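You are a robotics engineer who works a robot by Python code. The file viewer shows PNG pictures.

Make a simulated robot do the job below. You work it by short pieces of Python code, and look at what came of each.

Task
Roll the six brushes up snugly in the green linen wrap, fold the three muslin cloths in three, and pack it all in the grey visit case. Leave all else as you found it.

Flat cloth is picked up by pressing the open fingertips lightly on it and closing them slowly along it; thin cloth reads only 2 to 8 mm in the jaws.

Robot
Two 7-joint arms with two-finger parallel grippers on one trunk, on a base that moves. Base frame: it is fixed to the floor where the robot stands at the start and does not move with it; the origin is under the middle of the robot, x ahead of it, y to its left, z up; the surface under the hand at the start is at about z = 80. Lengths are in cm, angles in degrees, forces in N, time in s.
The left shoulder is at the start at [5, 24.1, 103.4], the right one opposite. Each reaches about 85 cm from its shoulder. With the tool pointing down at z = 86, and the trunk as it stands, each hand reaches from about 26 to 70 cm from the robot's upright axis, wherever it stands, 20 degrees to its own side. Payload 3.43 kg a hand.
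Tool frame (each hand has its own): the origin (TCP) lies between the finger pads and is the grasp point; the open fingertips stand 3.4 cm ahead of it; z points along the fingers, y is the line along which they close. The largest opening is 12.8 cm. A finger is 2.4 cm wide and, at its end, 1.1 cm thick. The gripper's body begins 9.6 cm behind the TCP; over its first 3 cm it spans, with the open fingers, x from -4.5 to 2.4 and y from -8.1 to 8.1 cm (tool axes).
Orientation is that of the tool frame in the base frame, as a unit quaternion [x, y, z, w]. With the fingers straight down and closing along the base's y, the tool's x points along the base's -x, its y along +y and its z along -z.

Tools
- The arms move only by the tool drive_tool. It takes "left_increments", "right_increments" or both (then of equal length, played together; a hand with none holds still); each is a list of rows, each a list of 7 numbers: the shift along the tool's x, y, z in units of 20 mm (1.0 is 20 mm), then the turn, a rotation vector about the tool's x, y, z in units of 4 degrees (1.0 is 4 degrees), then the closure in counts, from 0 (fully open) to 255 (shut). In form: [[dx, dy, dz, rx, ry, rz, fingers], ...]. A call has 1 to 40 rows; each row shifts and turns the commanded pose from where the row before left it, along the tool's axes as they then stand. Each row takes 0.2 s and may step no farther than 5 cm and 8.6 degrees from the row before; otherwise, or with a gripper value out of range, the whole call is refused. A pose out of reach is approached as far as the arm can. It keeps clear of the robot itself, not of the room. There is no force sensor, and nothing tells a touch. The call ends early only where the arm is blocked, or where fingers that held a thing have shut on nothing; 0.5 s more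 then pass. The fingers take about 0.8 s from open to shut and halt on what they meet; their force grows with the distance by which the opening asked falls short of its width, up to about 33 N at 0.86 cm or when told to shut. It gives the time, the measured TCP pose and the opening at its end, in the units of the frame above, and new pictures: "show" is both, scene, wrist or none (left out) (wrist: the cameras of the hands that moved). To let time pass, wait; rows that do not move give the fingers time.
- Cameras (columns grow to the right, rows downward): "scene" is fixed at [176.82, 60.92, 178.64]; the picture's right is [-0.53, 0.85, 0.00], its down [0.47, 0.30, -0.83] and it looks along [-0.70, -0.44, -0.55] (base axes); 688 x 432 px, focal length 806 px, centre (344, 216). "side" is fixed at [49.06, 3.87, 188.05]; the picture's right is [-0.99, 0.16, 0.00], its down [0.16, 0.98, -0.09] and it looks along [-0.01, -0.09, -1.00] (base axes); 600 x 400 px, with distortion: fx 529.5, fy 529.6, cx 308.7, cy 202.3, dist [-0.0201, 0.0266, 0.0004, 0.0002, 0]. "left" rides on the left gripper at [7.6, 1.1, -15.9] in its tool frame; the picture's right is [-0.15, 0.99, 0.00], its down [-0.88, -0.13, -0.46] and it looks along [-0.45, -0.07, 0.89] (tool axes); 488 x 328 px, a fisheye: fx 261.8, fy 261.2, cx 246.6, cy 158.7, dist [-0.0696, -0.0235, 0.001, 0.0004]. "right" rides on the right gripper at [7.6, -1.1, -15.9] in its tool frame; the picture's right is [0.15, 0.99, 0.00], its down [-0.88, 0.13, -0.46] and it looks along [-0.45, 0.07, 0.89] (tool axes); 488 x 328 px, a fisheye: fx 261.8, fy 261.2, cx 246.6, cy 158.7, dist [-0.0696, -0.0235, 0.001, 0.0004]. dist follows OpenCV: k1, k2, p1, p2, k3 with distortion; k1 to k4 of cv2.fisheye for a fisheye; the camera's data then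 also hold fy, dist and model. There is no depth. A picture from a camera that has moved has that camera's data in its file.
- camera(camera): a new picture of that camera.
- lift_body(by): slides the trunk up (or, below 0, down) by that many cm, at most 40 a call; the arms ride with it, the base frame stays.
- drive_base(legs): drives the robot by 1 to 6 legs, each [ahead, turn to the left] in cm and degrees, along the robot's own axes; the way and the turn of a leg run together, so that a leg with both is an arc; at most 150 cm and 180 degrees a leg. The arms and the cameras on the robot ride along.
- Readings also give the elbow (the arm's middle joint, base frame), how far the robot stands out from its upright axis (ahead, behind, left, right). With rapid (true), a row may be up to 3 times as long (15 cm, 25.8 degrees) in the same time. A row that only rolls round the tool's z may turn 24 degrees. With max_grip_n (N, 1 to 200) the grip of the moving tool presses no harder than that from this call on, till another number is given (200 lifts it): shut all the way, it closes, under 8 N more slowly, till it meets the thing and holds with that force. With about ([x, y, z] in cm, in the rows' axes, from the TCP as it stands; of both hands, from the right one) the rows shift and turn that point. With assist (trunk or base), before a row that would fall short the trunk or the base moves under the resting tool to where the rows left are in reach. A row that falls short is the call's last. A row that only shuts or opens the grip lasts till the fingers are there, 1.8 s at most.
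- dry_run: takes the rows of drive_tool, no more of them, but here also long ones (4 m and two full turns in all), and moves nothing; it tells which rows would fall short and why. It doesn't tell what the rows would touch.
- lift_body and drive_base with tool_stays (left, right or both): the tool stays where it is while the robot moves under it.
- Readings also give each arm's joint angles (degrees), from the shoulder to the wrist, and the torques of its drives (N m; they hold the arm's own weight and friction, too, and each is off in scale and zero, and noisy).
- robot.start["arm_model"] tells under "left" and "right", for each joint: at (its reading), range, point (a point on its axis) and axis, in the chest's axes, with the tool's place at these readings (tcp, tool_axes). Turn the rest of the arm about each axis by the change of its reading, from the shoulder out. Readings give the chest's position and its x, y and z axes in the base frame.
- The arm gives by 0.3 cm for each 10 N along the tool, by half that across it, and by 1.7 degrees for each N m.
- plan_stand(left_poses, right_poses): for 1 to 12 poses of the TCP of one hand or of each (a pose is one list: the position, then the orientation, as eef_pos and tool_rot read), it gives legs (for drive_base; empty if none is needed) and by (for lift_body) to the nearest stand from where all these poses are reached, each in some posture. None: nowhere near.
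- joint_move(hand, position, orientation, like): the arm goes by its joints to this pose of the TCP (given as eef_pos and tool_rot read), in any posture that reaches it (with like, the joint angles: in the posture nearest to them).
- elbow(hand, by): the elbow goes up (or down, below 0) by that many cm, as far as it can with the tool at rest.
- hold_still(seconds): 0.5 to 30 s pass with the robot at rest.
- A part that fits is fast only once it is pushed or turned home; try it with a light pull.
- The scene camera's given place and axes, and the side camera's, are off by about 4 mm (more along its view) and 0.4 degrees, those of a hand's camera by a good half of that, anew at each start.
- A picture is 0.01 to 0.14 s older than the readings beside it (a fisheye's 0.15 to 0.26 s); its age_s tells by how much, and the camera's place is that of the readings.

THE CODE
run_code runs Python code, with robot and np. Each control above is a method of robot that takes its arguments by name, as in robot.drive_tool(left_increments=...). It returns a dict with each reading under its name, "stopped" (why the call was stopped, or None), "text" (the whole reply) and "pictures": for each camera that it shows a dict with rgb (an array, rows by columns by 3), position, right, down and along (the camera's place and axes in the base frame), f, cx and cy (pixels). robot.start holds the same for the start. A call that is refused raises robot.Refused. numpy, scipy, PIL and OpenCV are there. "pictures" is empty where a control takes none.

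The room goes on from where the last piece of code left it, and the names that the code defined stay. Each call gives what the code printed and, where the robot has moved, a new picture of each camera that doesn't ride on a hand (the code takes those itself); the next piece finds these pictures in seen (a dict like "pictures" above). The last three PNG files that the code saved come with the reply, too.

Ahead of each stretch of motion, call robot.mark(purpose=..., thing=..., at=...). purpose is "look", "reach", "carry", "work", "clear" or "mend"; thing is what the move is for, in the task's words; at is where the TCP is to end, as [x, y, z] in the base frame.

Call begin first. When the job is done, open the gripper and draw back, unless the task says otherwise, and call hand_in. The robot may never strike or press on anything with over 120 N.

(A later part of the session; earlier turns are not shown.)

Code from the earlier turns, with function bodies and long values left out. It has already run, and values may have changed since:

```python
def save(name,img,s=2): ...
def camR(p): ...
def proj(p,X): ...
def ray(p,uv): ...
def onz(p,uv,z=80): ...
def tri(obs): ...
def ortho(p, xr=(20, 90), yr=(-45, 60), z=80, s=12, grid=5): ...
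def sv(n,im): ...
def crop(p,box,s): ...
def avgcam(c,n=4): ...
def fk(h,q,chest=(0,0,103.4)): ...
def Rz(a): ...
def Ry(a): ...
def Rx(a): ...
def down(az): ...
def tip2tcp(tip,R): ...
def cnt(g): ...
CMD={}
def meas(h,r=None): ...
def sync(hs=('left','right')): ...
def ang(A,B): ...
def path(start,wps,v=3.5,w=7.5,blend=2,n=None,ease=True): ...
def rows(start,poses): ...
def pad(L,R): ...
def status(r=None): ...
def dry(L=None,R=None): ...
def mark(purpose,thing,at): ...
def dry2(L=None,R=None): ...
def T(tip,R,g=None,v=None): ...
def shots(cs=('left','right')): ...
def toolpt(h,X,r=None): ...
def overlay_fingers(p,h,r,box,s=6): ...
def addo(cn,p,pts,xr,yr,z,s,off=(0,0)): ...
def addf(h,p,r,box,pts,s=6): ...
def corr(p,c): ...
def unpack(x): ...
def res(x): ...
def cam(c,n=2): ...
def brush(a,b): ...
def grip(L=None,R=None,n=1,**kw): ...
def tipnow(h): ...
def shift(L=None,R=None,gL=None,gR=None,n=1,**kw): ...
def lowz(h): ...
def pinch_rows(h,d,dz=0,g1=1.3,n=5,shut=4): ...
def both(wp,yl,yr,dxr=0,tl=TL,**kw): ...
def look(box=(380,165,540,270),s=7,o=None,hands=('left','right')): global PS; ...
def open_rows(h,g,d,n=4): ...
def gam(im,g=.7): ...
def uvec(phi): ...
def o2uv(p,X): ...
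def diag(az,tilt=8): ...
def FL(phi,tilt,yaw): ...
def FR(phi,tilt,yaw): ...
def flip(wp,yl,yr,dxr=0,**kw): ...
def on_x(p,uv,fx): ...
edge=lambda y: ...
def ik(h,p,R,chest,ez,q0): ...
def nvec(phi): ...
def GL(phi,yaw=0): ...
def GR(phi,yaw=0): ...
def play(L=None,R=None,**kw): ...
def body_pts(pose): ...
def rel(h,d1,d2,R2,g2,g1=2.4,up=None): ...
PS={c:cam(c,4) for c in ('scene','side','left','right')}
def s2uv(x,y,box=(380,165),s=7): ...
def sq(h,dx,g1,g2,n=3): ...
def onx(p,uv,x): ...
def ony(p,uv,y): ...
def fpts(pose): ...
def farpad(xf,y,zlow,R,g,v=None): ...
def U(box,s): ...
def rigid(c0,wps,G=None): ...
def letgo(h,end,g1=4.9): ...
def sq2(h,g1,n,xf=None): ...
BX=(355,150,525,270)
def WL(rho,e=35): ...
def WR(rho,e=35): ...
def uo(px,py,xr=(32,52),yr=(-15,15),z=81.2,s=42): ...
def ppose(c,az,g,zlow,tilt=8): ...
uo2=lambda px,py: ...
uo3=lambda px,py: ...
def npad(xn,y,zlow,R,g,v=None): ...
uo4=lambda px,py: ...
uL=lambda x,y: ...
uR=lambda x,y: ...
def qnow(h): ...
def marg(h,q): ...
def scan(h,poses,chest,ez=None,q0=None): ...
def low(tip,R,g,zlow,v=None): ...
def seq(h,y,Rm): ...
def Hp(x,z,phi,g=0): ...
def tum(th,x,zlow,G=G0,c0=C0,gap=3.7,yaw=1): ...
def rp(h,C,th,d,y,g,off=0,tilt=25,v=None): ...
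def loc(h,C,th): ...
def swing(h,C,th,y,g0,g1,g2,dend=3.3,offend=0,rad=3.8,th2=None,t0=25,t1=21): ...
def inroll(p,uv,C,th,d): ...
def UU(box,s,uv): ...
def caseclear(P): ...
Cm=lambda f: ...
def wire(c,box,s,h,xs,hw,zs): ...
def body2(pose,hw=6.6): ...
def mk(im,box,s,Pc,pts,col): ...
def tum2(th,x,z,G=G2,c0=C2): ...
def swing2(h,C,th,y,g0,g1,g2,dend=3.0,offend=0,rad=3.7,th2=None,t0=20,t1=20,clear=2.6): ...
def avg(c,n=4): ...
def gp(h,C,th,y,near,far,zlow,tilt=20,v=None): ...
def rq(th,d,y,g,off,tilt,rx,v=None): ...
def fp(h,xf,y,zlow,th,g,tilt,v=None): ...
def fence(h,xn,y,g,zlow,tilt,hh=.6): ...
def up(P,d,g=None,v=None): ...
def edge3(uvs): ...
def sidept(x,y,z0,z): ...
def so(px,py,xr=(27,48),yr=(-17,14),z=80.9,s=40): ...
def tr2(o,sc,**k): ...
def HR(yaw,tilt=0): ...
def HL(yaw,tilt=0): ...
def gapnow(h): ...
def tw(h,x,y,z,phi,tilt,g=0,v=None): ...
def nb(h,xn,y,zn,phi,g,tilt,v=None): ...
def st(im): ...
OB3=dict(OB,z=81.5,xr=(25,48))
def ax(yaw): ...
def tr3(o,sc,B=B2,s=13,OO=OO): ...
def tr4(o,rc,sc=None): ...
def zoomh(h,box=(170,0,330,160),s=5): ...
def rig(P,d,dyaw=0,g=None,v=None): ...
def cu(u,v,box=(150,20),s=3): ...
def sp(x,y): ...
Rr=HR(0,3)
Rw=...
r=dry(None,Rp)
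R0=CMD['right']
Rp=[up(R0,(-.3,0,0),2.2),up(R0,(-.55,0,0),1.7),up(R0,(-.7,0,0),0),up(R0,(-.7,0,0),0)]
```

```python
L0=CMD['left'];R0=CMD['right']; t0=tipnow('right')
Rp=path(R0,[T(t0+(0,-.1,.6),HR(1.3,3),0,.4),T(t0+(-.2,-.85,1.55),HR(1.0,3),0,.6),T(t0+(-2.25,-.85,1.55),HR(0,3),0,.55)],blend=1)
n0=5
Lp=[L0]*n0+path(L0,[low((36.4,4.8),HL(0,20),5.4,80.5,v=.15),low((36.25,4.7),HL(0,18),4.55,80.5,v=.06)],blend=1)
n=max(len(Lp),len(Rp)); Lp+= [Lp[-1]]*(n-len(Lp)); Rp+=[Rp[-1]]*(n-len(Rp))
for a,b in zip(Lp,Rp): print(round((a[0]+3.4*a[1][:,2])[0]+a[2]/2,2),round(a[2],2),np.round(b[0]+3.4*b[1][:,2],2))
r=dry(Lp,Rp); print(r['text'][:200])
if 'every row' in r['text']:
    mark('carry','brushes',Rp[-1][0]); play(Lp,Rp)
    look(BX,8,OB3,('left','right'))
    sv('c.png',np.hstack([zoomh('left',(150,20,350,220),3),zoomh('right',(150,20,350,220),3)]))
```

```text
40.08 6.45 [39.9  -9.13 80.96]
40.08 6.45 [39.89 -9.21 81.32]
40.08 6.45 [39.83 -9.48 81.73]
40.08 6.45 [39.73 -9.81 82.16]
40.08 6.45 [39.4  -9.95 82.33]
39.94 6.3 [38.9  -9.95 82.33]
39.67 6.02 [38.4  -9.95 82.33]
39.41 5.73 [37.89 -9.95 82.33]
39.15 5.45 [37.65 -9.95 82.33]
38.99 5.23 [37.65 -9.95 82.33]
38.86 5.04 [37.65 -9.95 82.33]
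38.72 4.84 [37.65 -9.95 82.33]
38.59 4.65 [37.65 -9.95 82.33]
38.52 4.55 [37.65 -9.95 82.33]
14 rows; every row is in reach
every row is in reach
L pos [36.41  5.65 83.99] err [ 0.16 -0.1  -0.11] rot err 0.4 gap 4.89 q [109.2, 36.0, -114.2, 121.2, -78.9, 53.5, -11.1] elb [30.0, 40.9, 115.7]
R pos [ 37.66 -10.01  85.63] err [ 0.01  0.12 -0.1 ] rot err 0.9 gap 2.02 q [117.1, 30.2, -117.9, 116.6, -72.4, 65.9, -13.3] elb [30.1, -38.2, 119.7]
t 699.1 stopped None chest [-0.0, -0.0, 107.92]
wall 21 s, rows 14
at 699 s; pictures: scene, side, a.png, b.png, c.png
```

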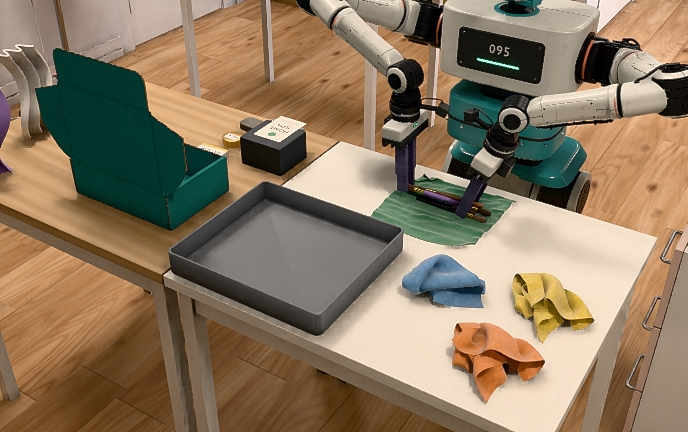

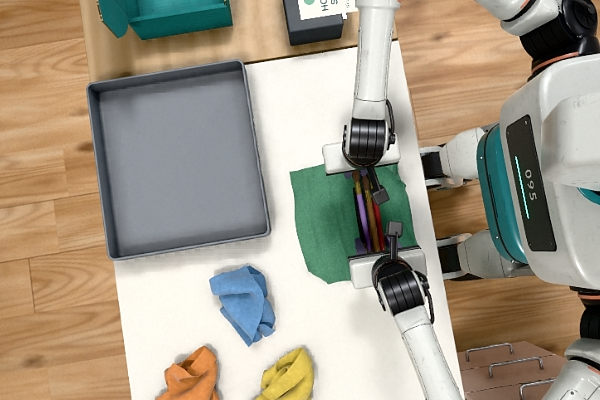

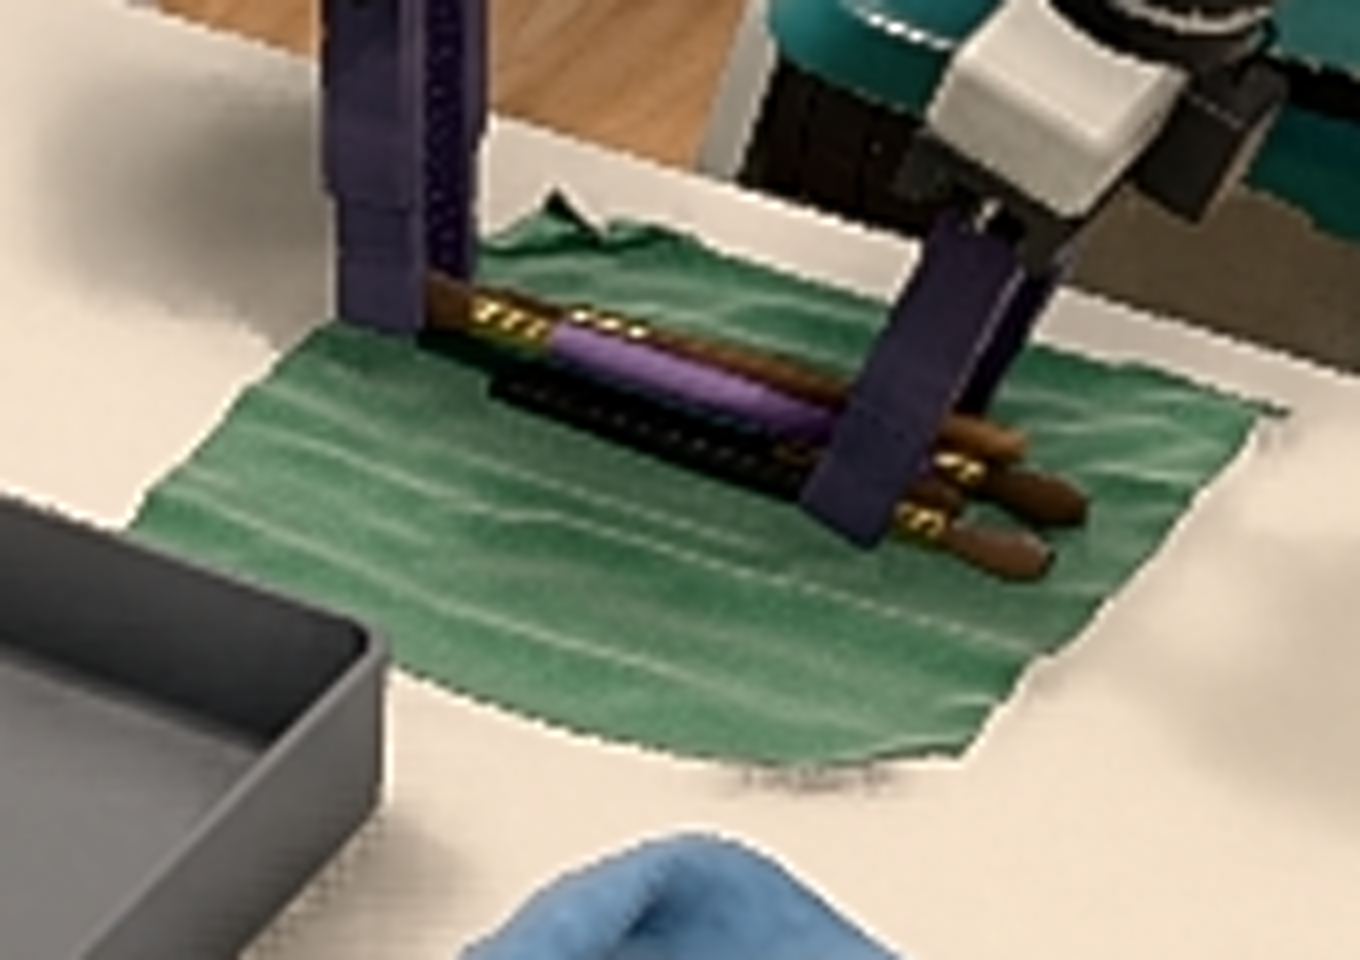

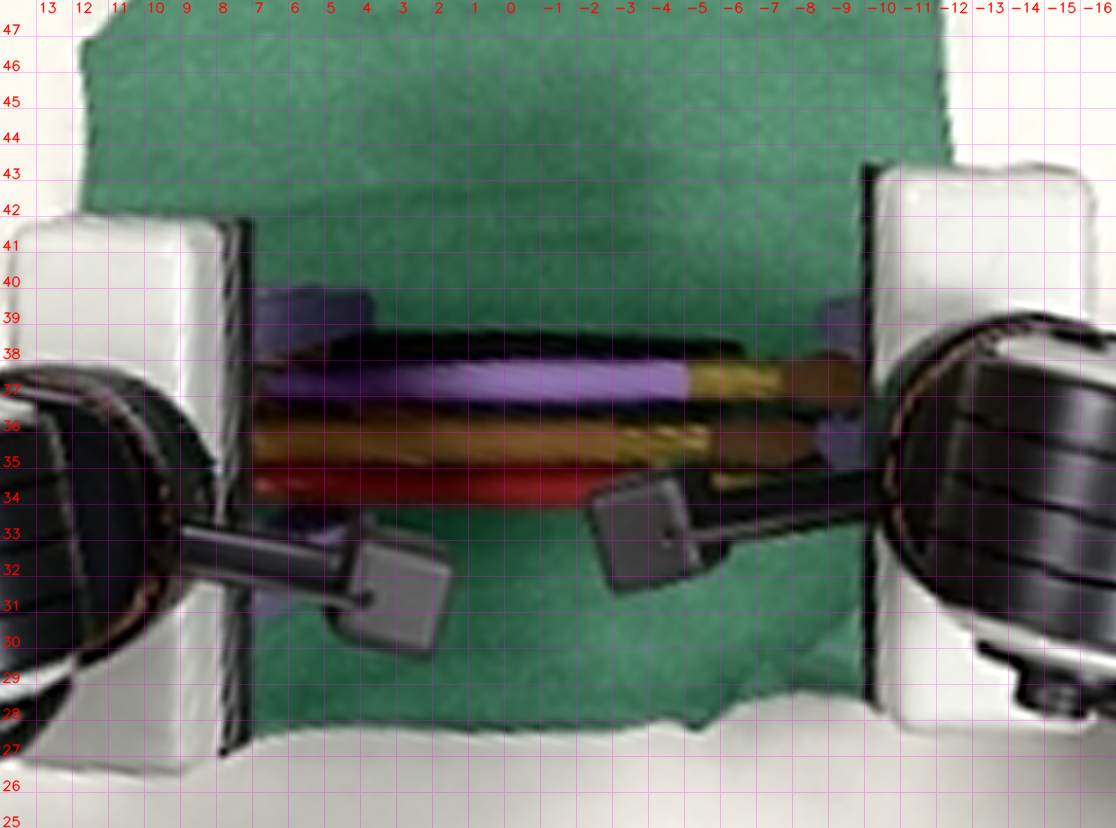

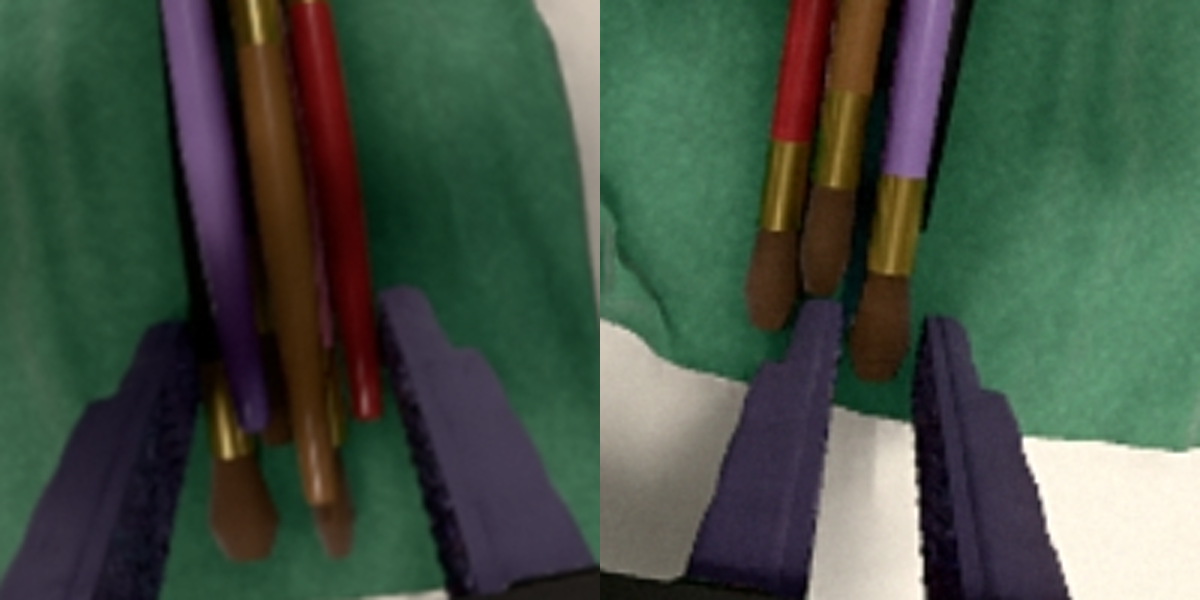

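```python
R0=CMD['right']
Rp=[up(R0,(-.15,0,-.2)),up(R0,(-.22,0,-.42)),up(R0,(-.22,0,-.45)),up(R0,(-.1,0,-.42),2.5),up(R0,(-.1,0,-.42),2.5),up(R0,(-.1,0,-.42),2.5)]
mark('carry','brushes',Rp[-1][0]); play(None,Rp)
look(BX,8,OB3,('left','right'))
sv('c.png',np.hstack([zoomh('left',(150,20,350,220),3),zoomh('right',(150,20,350,220),3)]))
```

```text
L pos [36.36  5.63 83.99] err [ 0.11 -0.12 -0.11] rot err 0.1 gap 4.89 q [109.4, 35.8, -114.3, 121.5, -79.5, 53.5, -10.4] elb [30.0, 40.8, 115.8]
R pos [ 37.53 -10.05  85.2 ] err [-0.02  0.08 -0.11] rot err 0.9 gap 2.52 q [116.7, 30.3, -118.2, 116.9, -73.1, 65.4, -12.9] elb [30.1, -38.2, 119.5]
t 700.7 stopped None chest [-0.0, -0.0, 107.92]
wall 13 s, rows 6
at 701 s; pictures: scene, side, a.png, b.png, c.png
```

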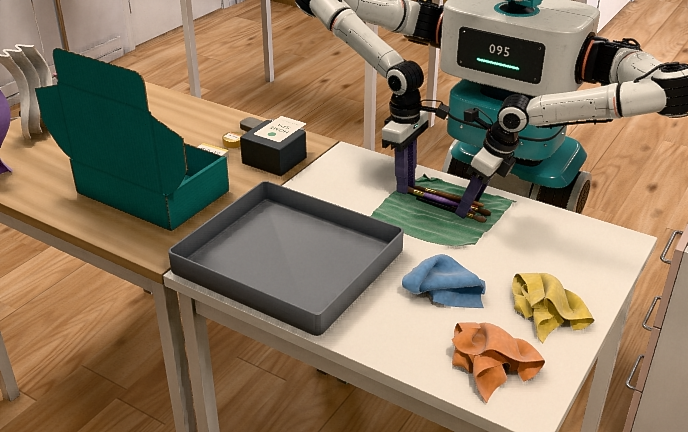

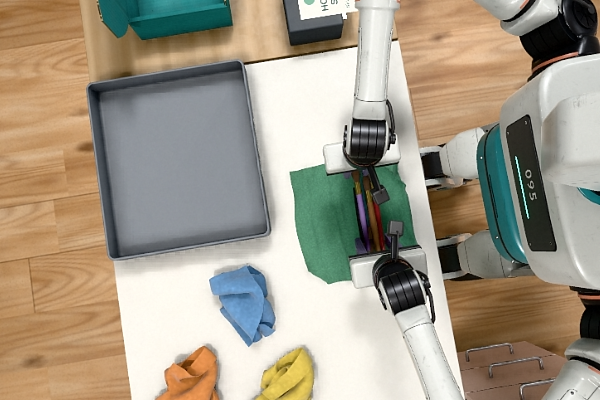

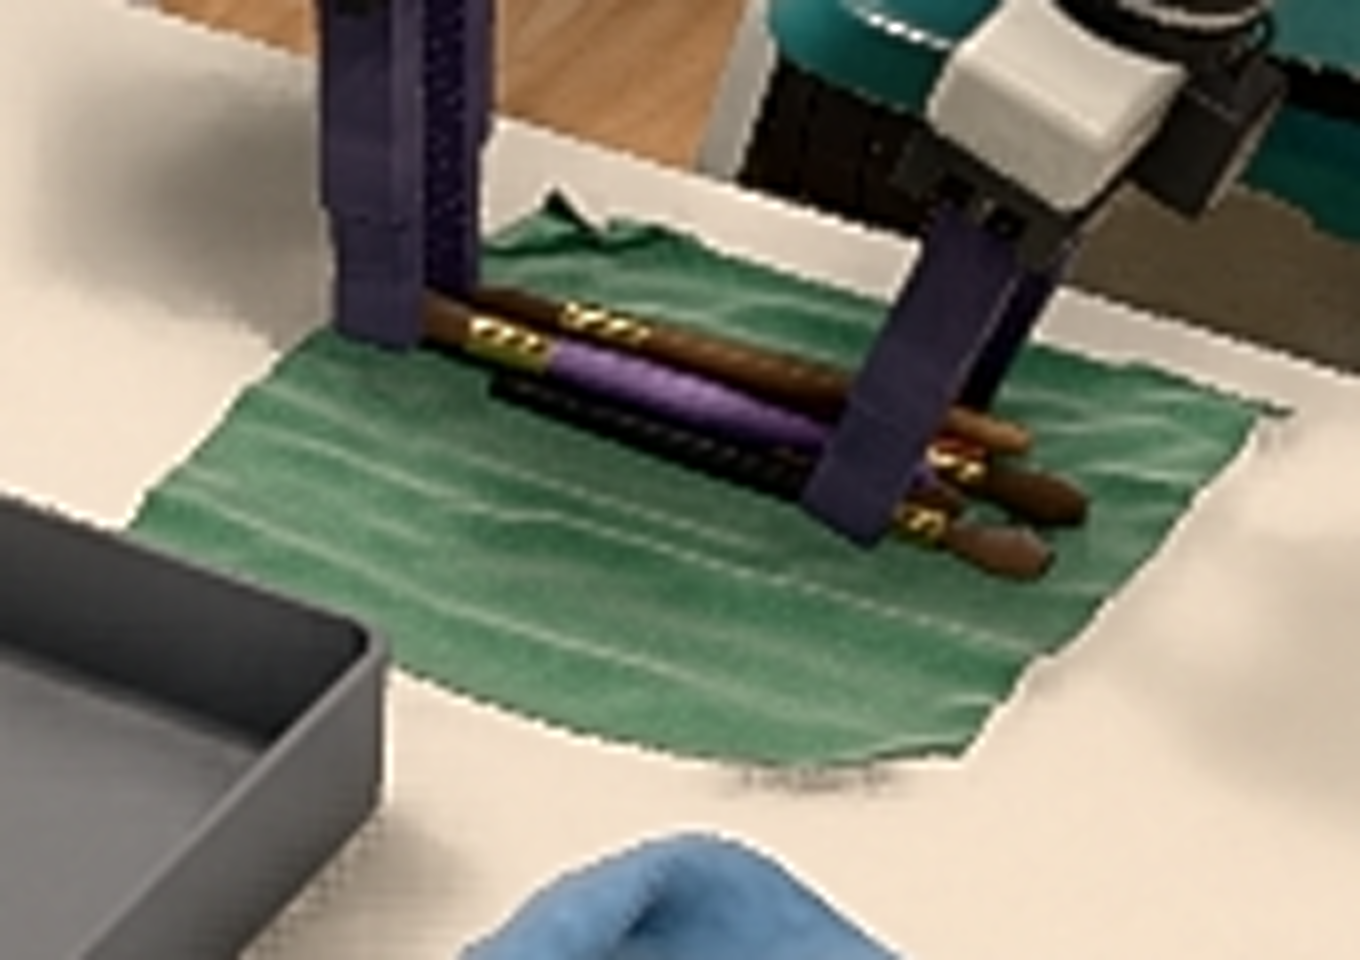

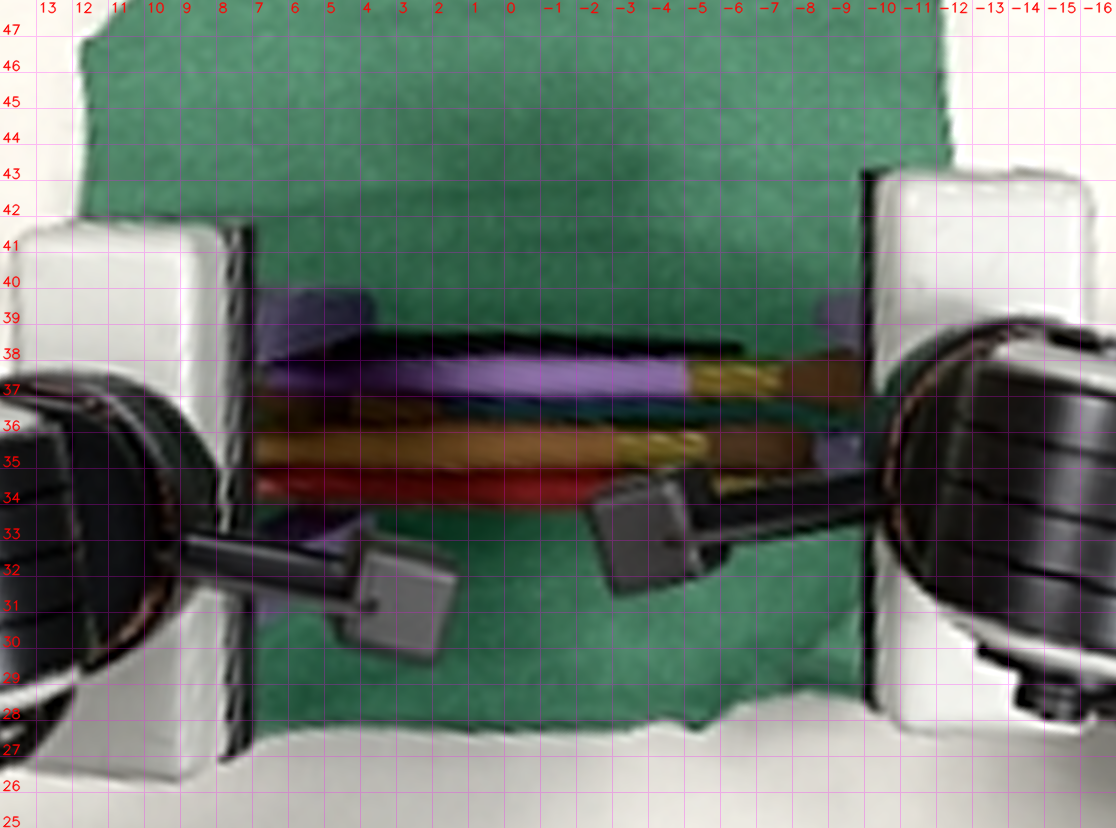

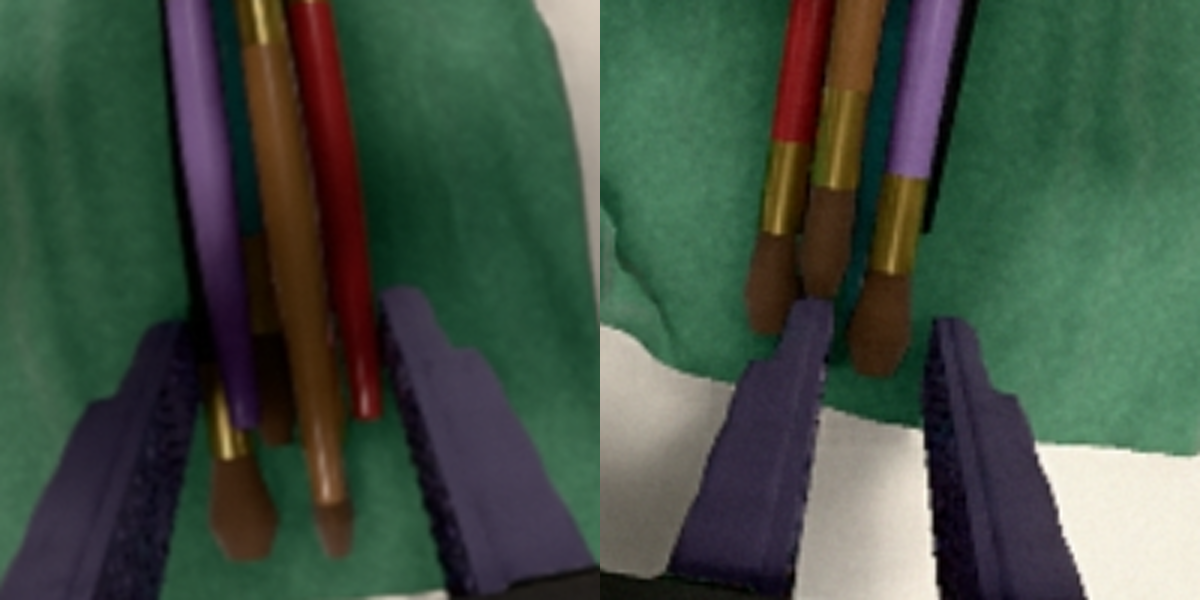

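```python
R0=CMD['right']
print(np.round(tipnow('right'),2),fpts(R0)[:,2].min())
Rw=[low((37.55,-8.63),HR(0,3),2.5,81.85,v=.45),low((37.5,-9.1),HR(0,5),2.6,81.95,v=.4),low((36.65,-9.0),HR(0,10),4.6,81.95,v=.35),low((36.65,-9.0),HR(0,12),4.6,81.95,v=.35),low((36.65,-6.2),HR(0,15),4.6,81.9,v=.9),low((37.1,-6.0),HR(0,15),3.0,81.75,v=.13)]
Rp=path(R0,Rw,blend=1); Rp+=[Rp[-1]]
for b in Rp: t=b[0]+3.4*b[1][:,2]; print(np.round(t,2),round(t[0]-b[2]/2,2),round(t[0]+b[2]/2,2))
r=dry(None,Rp); print(r['text'][:200])
if 'every row' in r['text']:
    mark('work','brushes',Rp[-1][0]); play(None,Rp)
    look(BX,8,OB3,('left','right'))
    sv('c.png',np.hstack([zoomh('left',(150,20,350,220),3),zoomh('right',(150,20,350,220),3)]))
```

```text
[37.55 -9.95 81.91] 81.85000000000002
[37.55 -9.73 81.91] 36.3 38.8
[37.55 -9.3  81.91] 36.3 38.8
[37.55 -8.87 81.91] 36.3 38.8
[37.54 -8.76 81.95] 36.27 38.8
[37.48 -9.03 82.04] 36.17 38.8
[37.22 -9.07 82.09] 35.6 38.85
[36.9  -9.03 82.13] 34.89 38.91
[36.66 -8.98 82.18] 34.38 38.95
[36.65 -8.34 82.2 ] 34.35 38.95
[36.65 -7.42 82.2 ] 34.35 38.95
[36.65 -6.52 82.21] 34.36 38.95
[36.72 -6.17 82.19] 34.55 38.89
[36.83 -6.12 82.15] 34.85 38.81
[36.94 -6.07 82.11] 35.15 38.72
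[37.05 -6.02 82.08] 35.46 38.64
[37.1  -6.   82.06] 35.6 38.6
[37.1  -6.   82.06] 35.6 38.6
17 rows; every row is in reach
every row is in reach
L pos [36.39  5.64 83.97] err [ 0.14 -0.11 -0.13] rot err 0.2 gap 4.89 q [109.4, 35.7, -114.4, 121.5, -79.7, 53.4, -10.2] elb [30.0, 40.7, 115.9]
R pos [37.03 -6.77 85.21] err [-0.07  0.11 -0.13] rot err 0.7 gap 3.07 q [113.6, 34.6, -116.2, 119.4, -74.0, 55.9, -13.8] elb [29.7, -40.2, 117.7]
t 704.4 stopped None chest [-0.0, -0.0, 107.93]
wall 11 s, rows 17
at 705 s; pictures: scene, side, a.png, b.png, c.png
```

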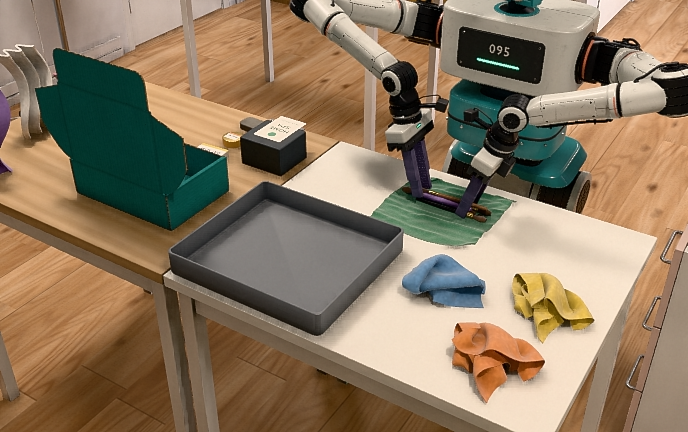

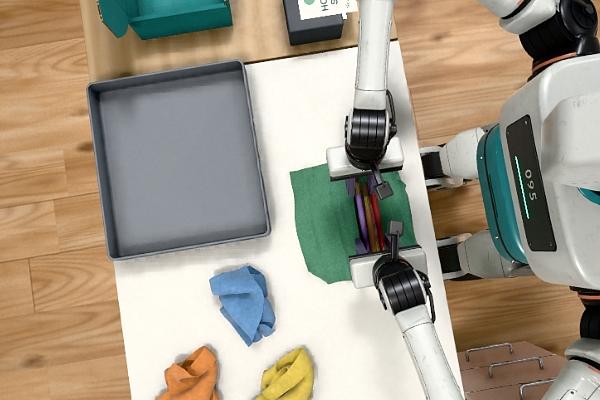

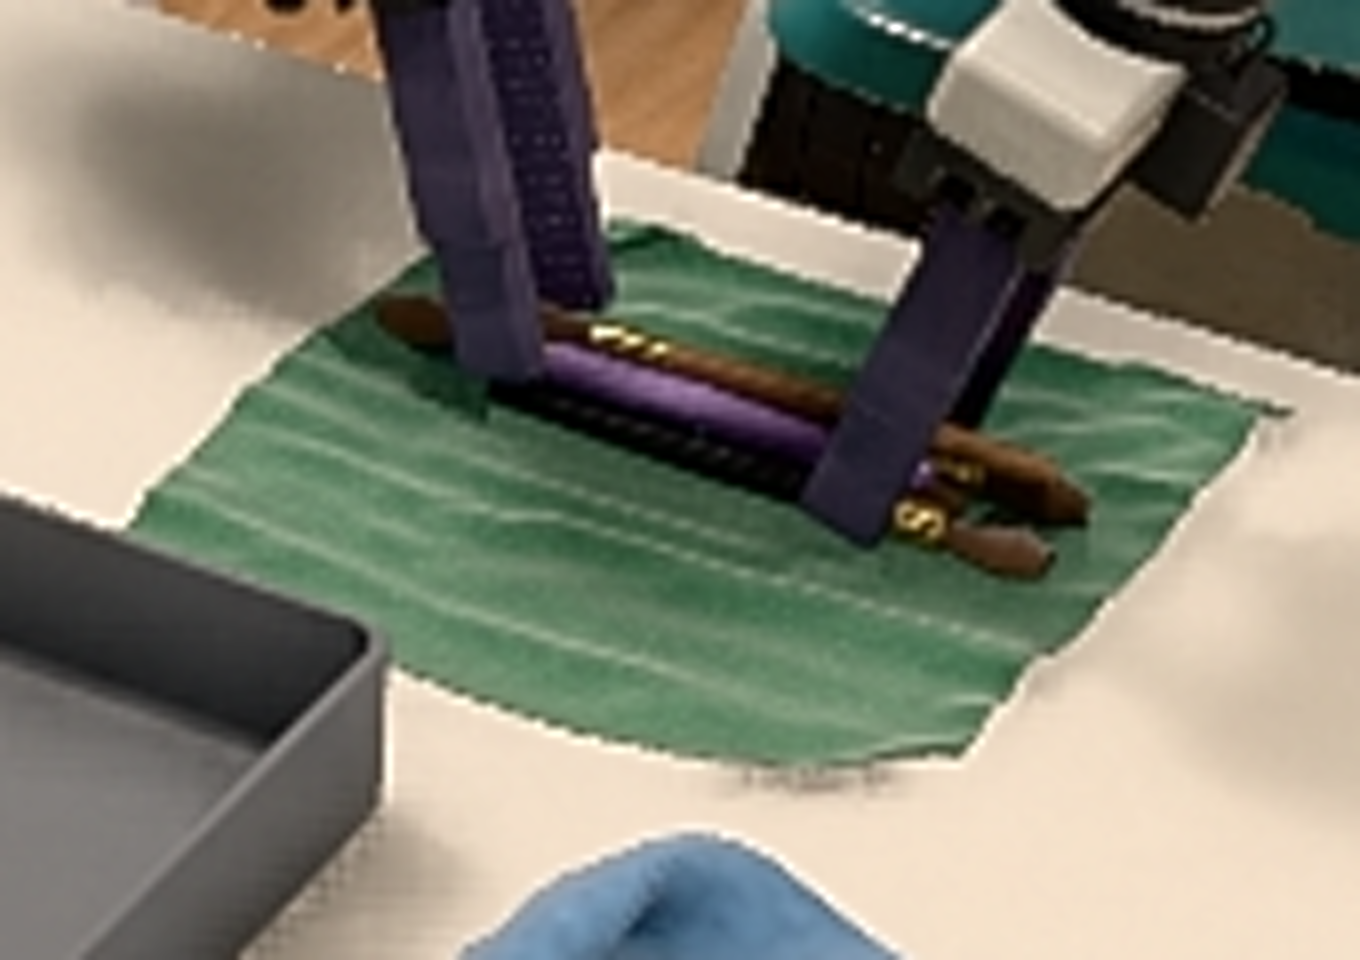

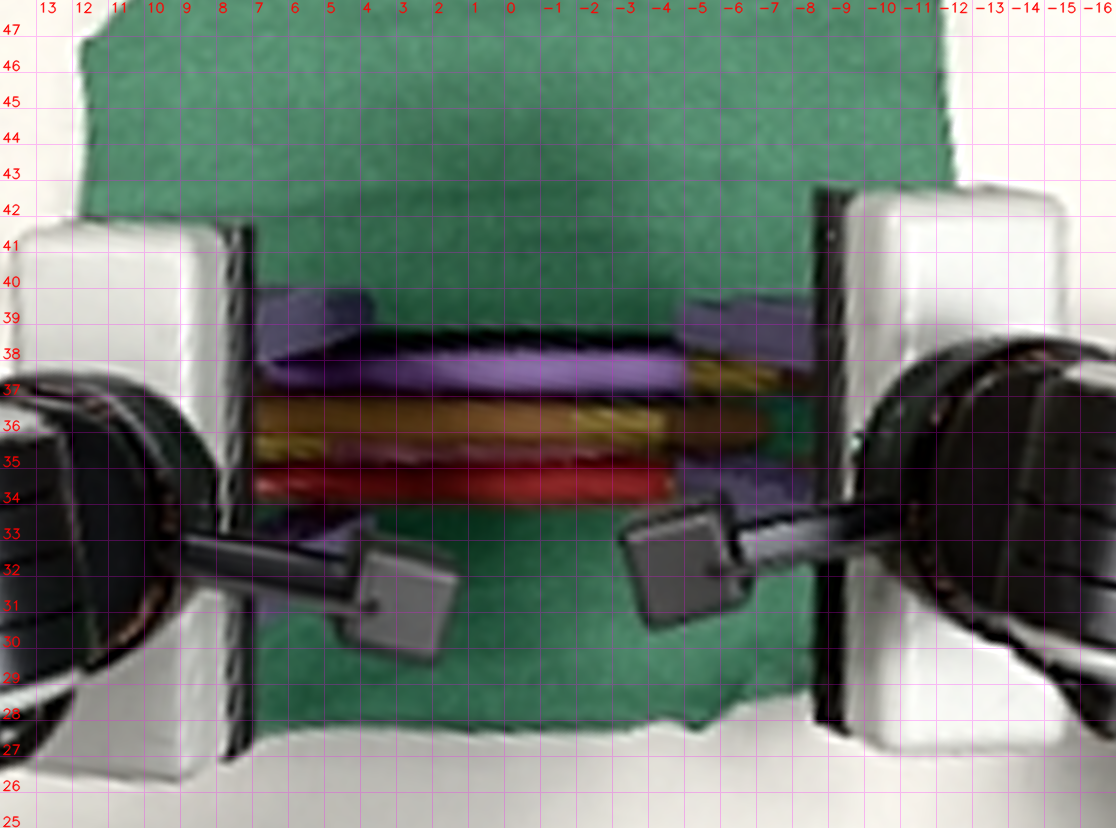

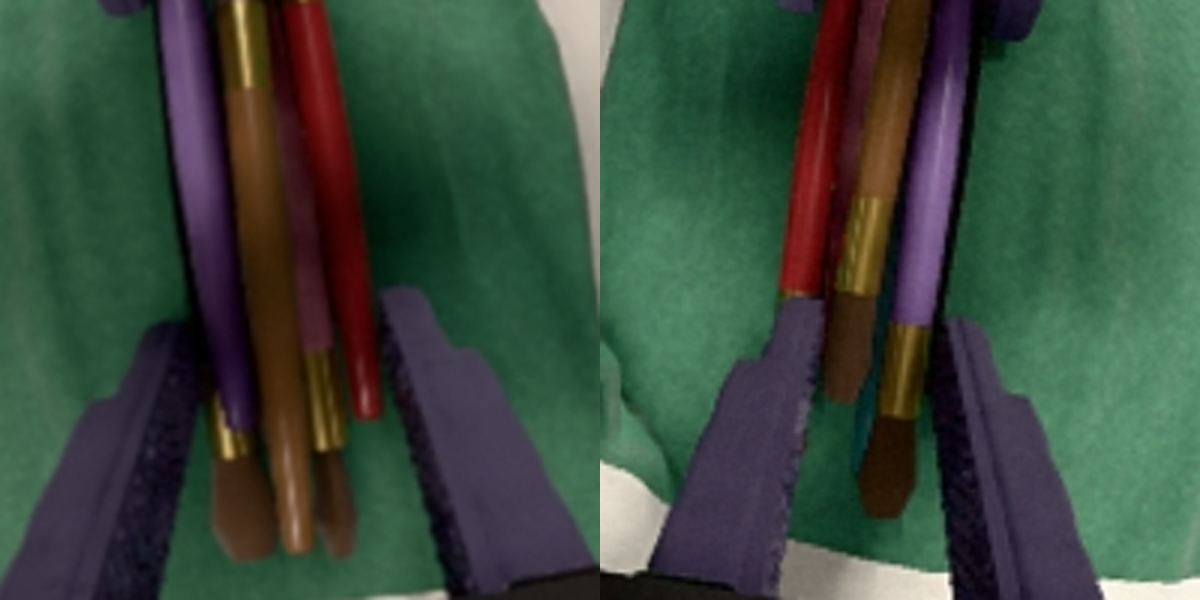

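```python
R0=CMD['right']
Rh=farpad(29.7,-5.6,81.6,FR(0,15,0),2.7)
Rw=[low((36.95,-6.0),HR(0,15),3.6,81.95,v=.2),low((36.9,-6.2),HR(0,15),3.6,83.8,v=1.2),low((30,-5.8),HR(0,15),2.7,83.6,v=3),Rh+(1.5,)]
Rp=path(R0,Rw,blend=1.2)
for b in Rp: t=b[0]+3.4*b[1][:,2]; print(np.round(t,2),round(fpts(b)[:,2].min(),2),round(b[2],2))
r=dry(None,Rp); print(r['text'][:200])
if 'every row' in r['text']:
    mark('reach','green linen wrap',Rp[-1][0]); play(None,Rp)
    look(BX,8,OB3,('left','right'))
    sv('c.png',np.asarray(crop(PS['right'],(130,0,400,230),4)))
```

```text
[37.05 -6.   82.13] 81.82 3.22
[36.95 -6.03 82.55] 82.24 3.57
[36.86 -6.15 83.65] 83.34 3.59
[35.03 -6.09 84.06] 83.75 3.36
[32.06 -5.92 83.97] 83.66 2.97
[29.77 -5.77 83.52] 83.21 2.71
[28.77 -5.65 82.42] 82.11 2.7
[28.35 -5.6  81.91] 81.6 2.7
8 rows; every row is in reach
every row is in reach
L pos [36.38  5.63 83.96] err [ 0.13 -0.12 -0.14] rot err 0.2 gap 4.89 q [109.5, 35.7, -114.3, 121.4, -79.4, 53.6, -10.4] elb [30.0, 40.7, 115.8]
R pos [28.27 -6.37 85.2 ] err [-0.08  0.11  0.01] rot err 0.6 gap 2.75 q [118.1, 34.5, -117.2, 136.7, -81.6, 51.7, 5.1] elb [28.9, -40.2, 119.6]
t 706.7 stopped None chest [-0.0, -0.0, 107.88]
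wall 7 s, rows 8
at 707 s; pictures: scene, side, a.png, b.png, c.png
```

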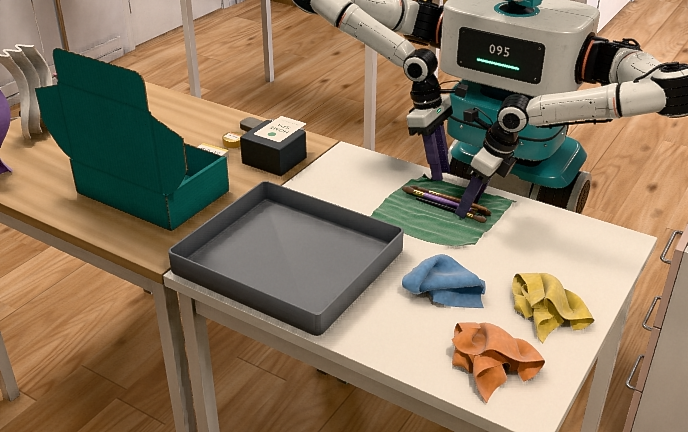

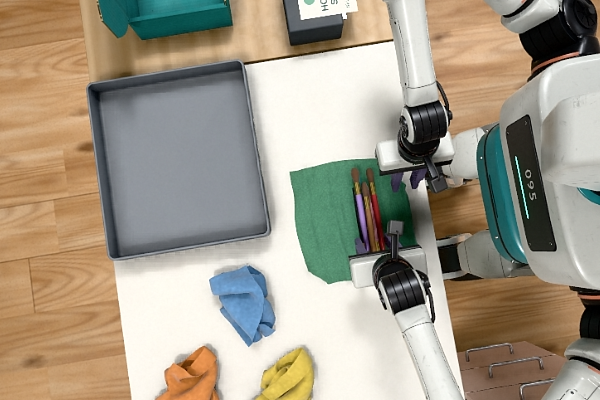

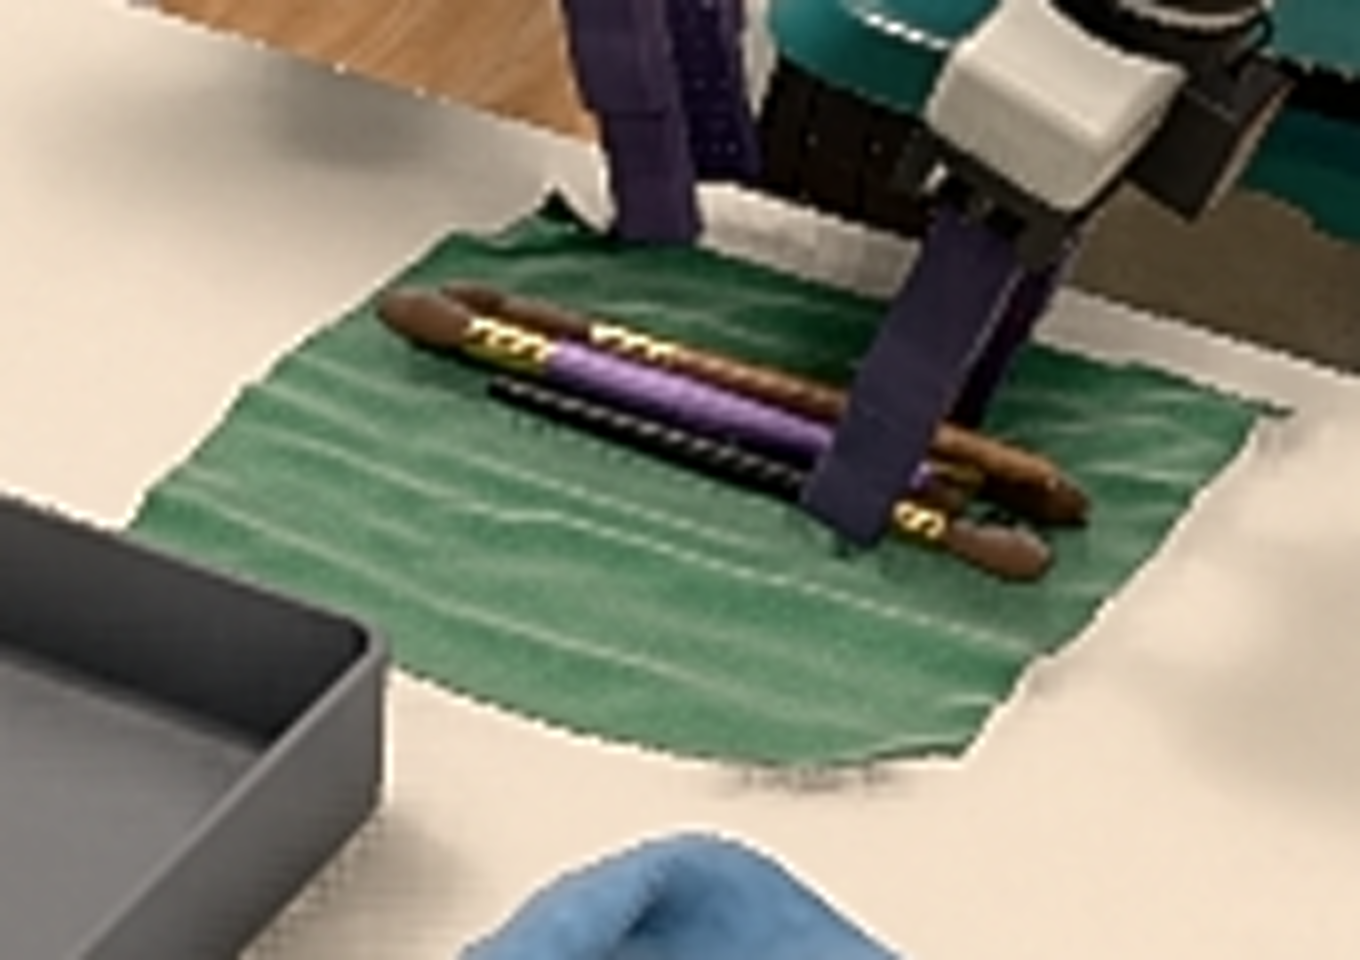

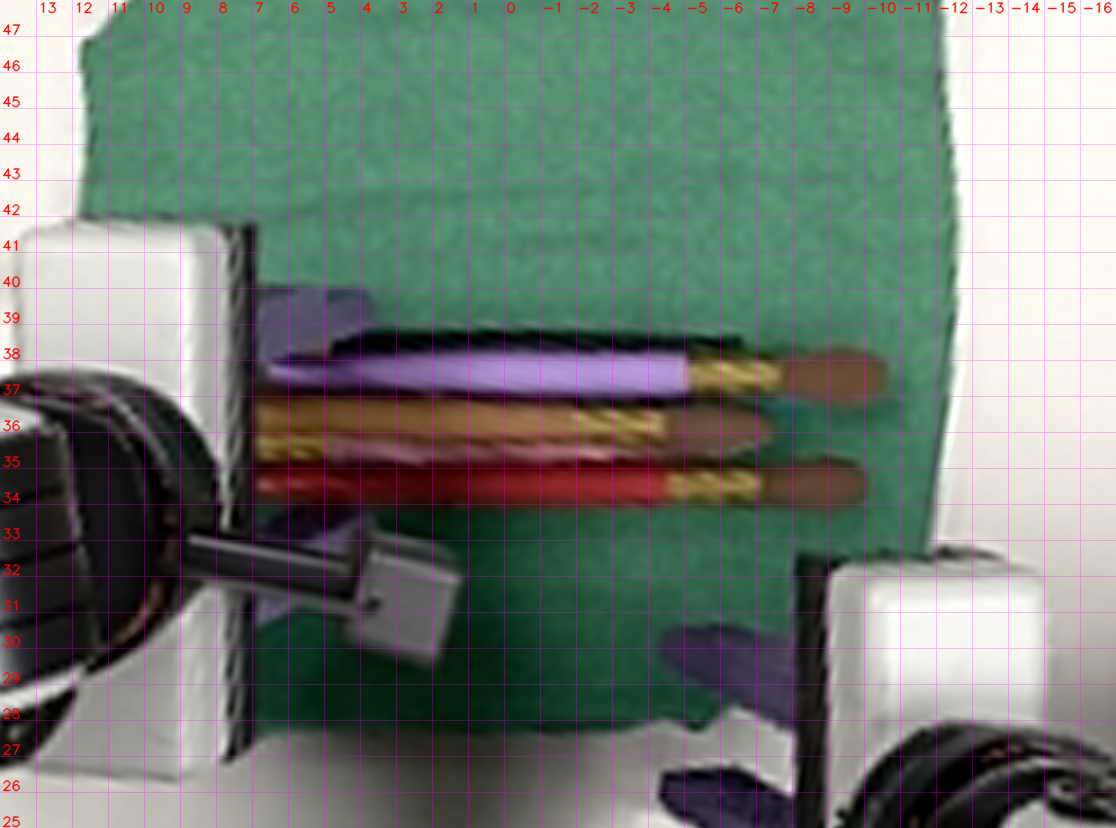

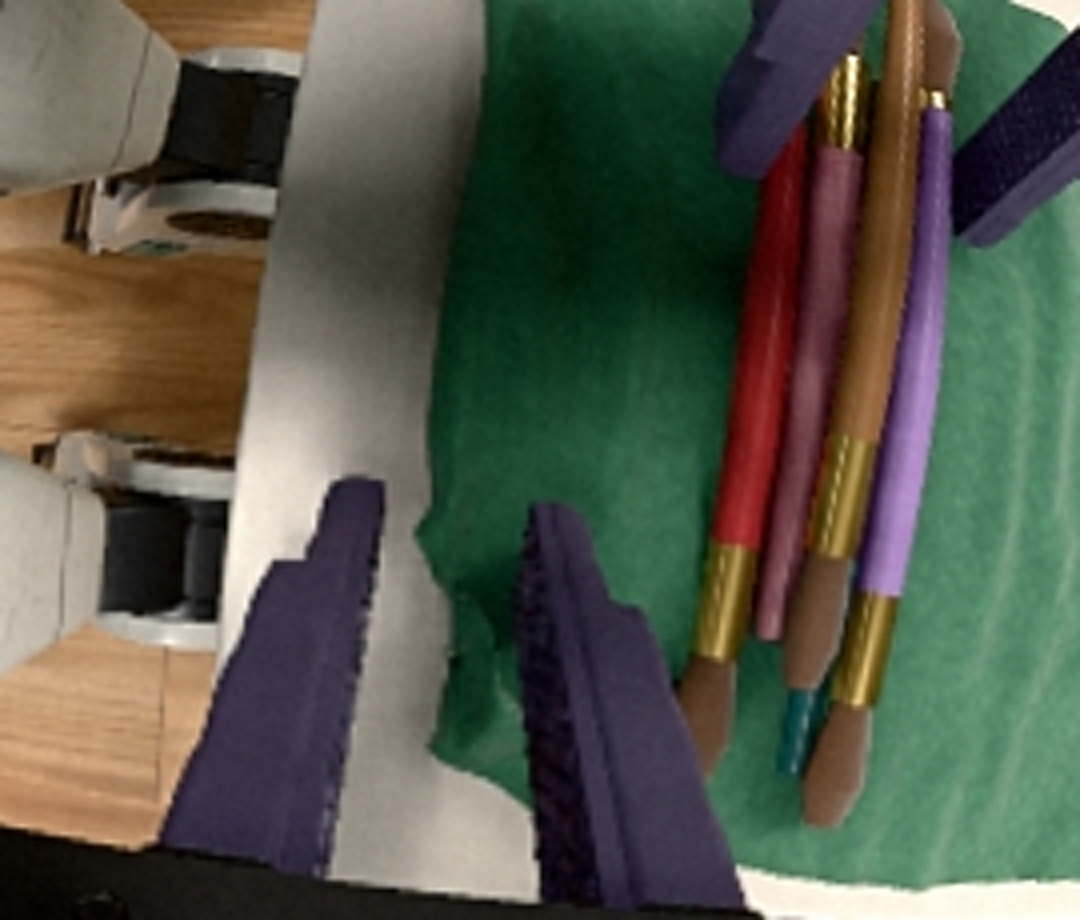

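```python
R0=CMD['right']
Rg=farpad(29.55,-6.0,80.0,FR(0,15,0),2.6)
Rp=path(R0,[Rg+(.7,)],blend=1)
mark('reach','green linen wrap',Rp[-1][0]); play(None,Rp,max_grip_n=200)
play(None,pinch_rows('right',(1.1,0,0),n=3,shut=3))
L0=CMD['left']
mark('clear','brushes',L0[0]); play([up(L0,(0,0,0),5.3)]*2,None)
look(BX,8,OB3,('left','right'))
sv('c.png',np.hstack([zoomh('left',(150,20,350,220),3),zoomh('right',(180,20,380,220),3)]))
```

```text
L pos [36.36  5.63 83.97] err [ 0.11 -0.12 -0.13] rot err 0.2 gap 4.89 q [109.4, 35.7, -114.3, 121.4, -79.4, 53.6, -10.4] elb [30.0, 40.7, 115.8]
R pos [28.21 -6.71 83.69] err [-0.04  0.17  0.1 ] rot err 0.7 gap 2.73 q [116.3, 34.6, -119.2, 137.1, -85.5, 50.4, 6.2] elb [29.2, -40.3, 118.7]
t 707.7 stopped None chest [-0.01, -0.0, 107.88]
wall 5 s, rows 4
L pos [36.37  5.63 83.96] err [ 0.12 -0.12 -0.14] rot err 0.2 gap 4.89 q [109.4, 35.7, -114.3, 121.4, -79.5, 53.6, -10.4] elb [30.0, 40.7, 115.8]
R pos [29.31 -6.79 83.68] err [-0.04  0.09  0.09] rot err 0.6 gap 0.21 q [115.7, 35.2, -119.1, 135.2, -84.6, 50.8, 3.3] elb [29.1, -40.6, 118.4]
t 709.7 stopped None chest [-0.01, -0.0, 107.88]
wall 19 s, rows 8
L pos [36.36  5.63 83.97] err [ 0.11 -0.12 -0.13] rot err 0.2 gap 5.29 q [109.4, 35.7, -114.3, 121.5, -79.5, 53.6, -10.4] elb [30.0, 40.7, 115.8]
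R pos [29.31 -6.79 83.68] err [-0.04  0.09  0.09] rot err 0.6 gap 0.21 q [115.7, 35.2, -119.1, 135.2, -84.6, 50.8, 3.3] elb [29.1, -40.6, 118.4]
t 710.7 stopped None chest [-0.01, -0.0, 107.88]
wall 11 s, rows 2
at 711 s; pictures: scene, side, a.png, b.png, c.png
```

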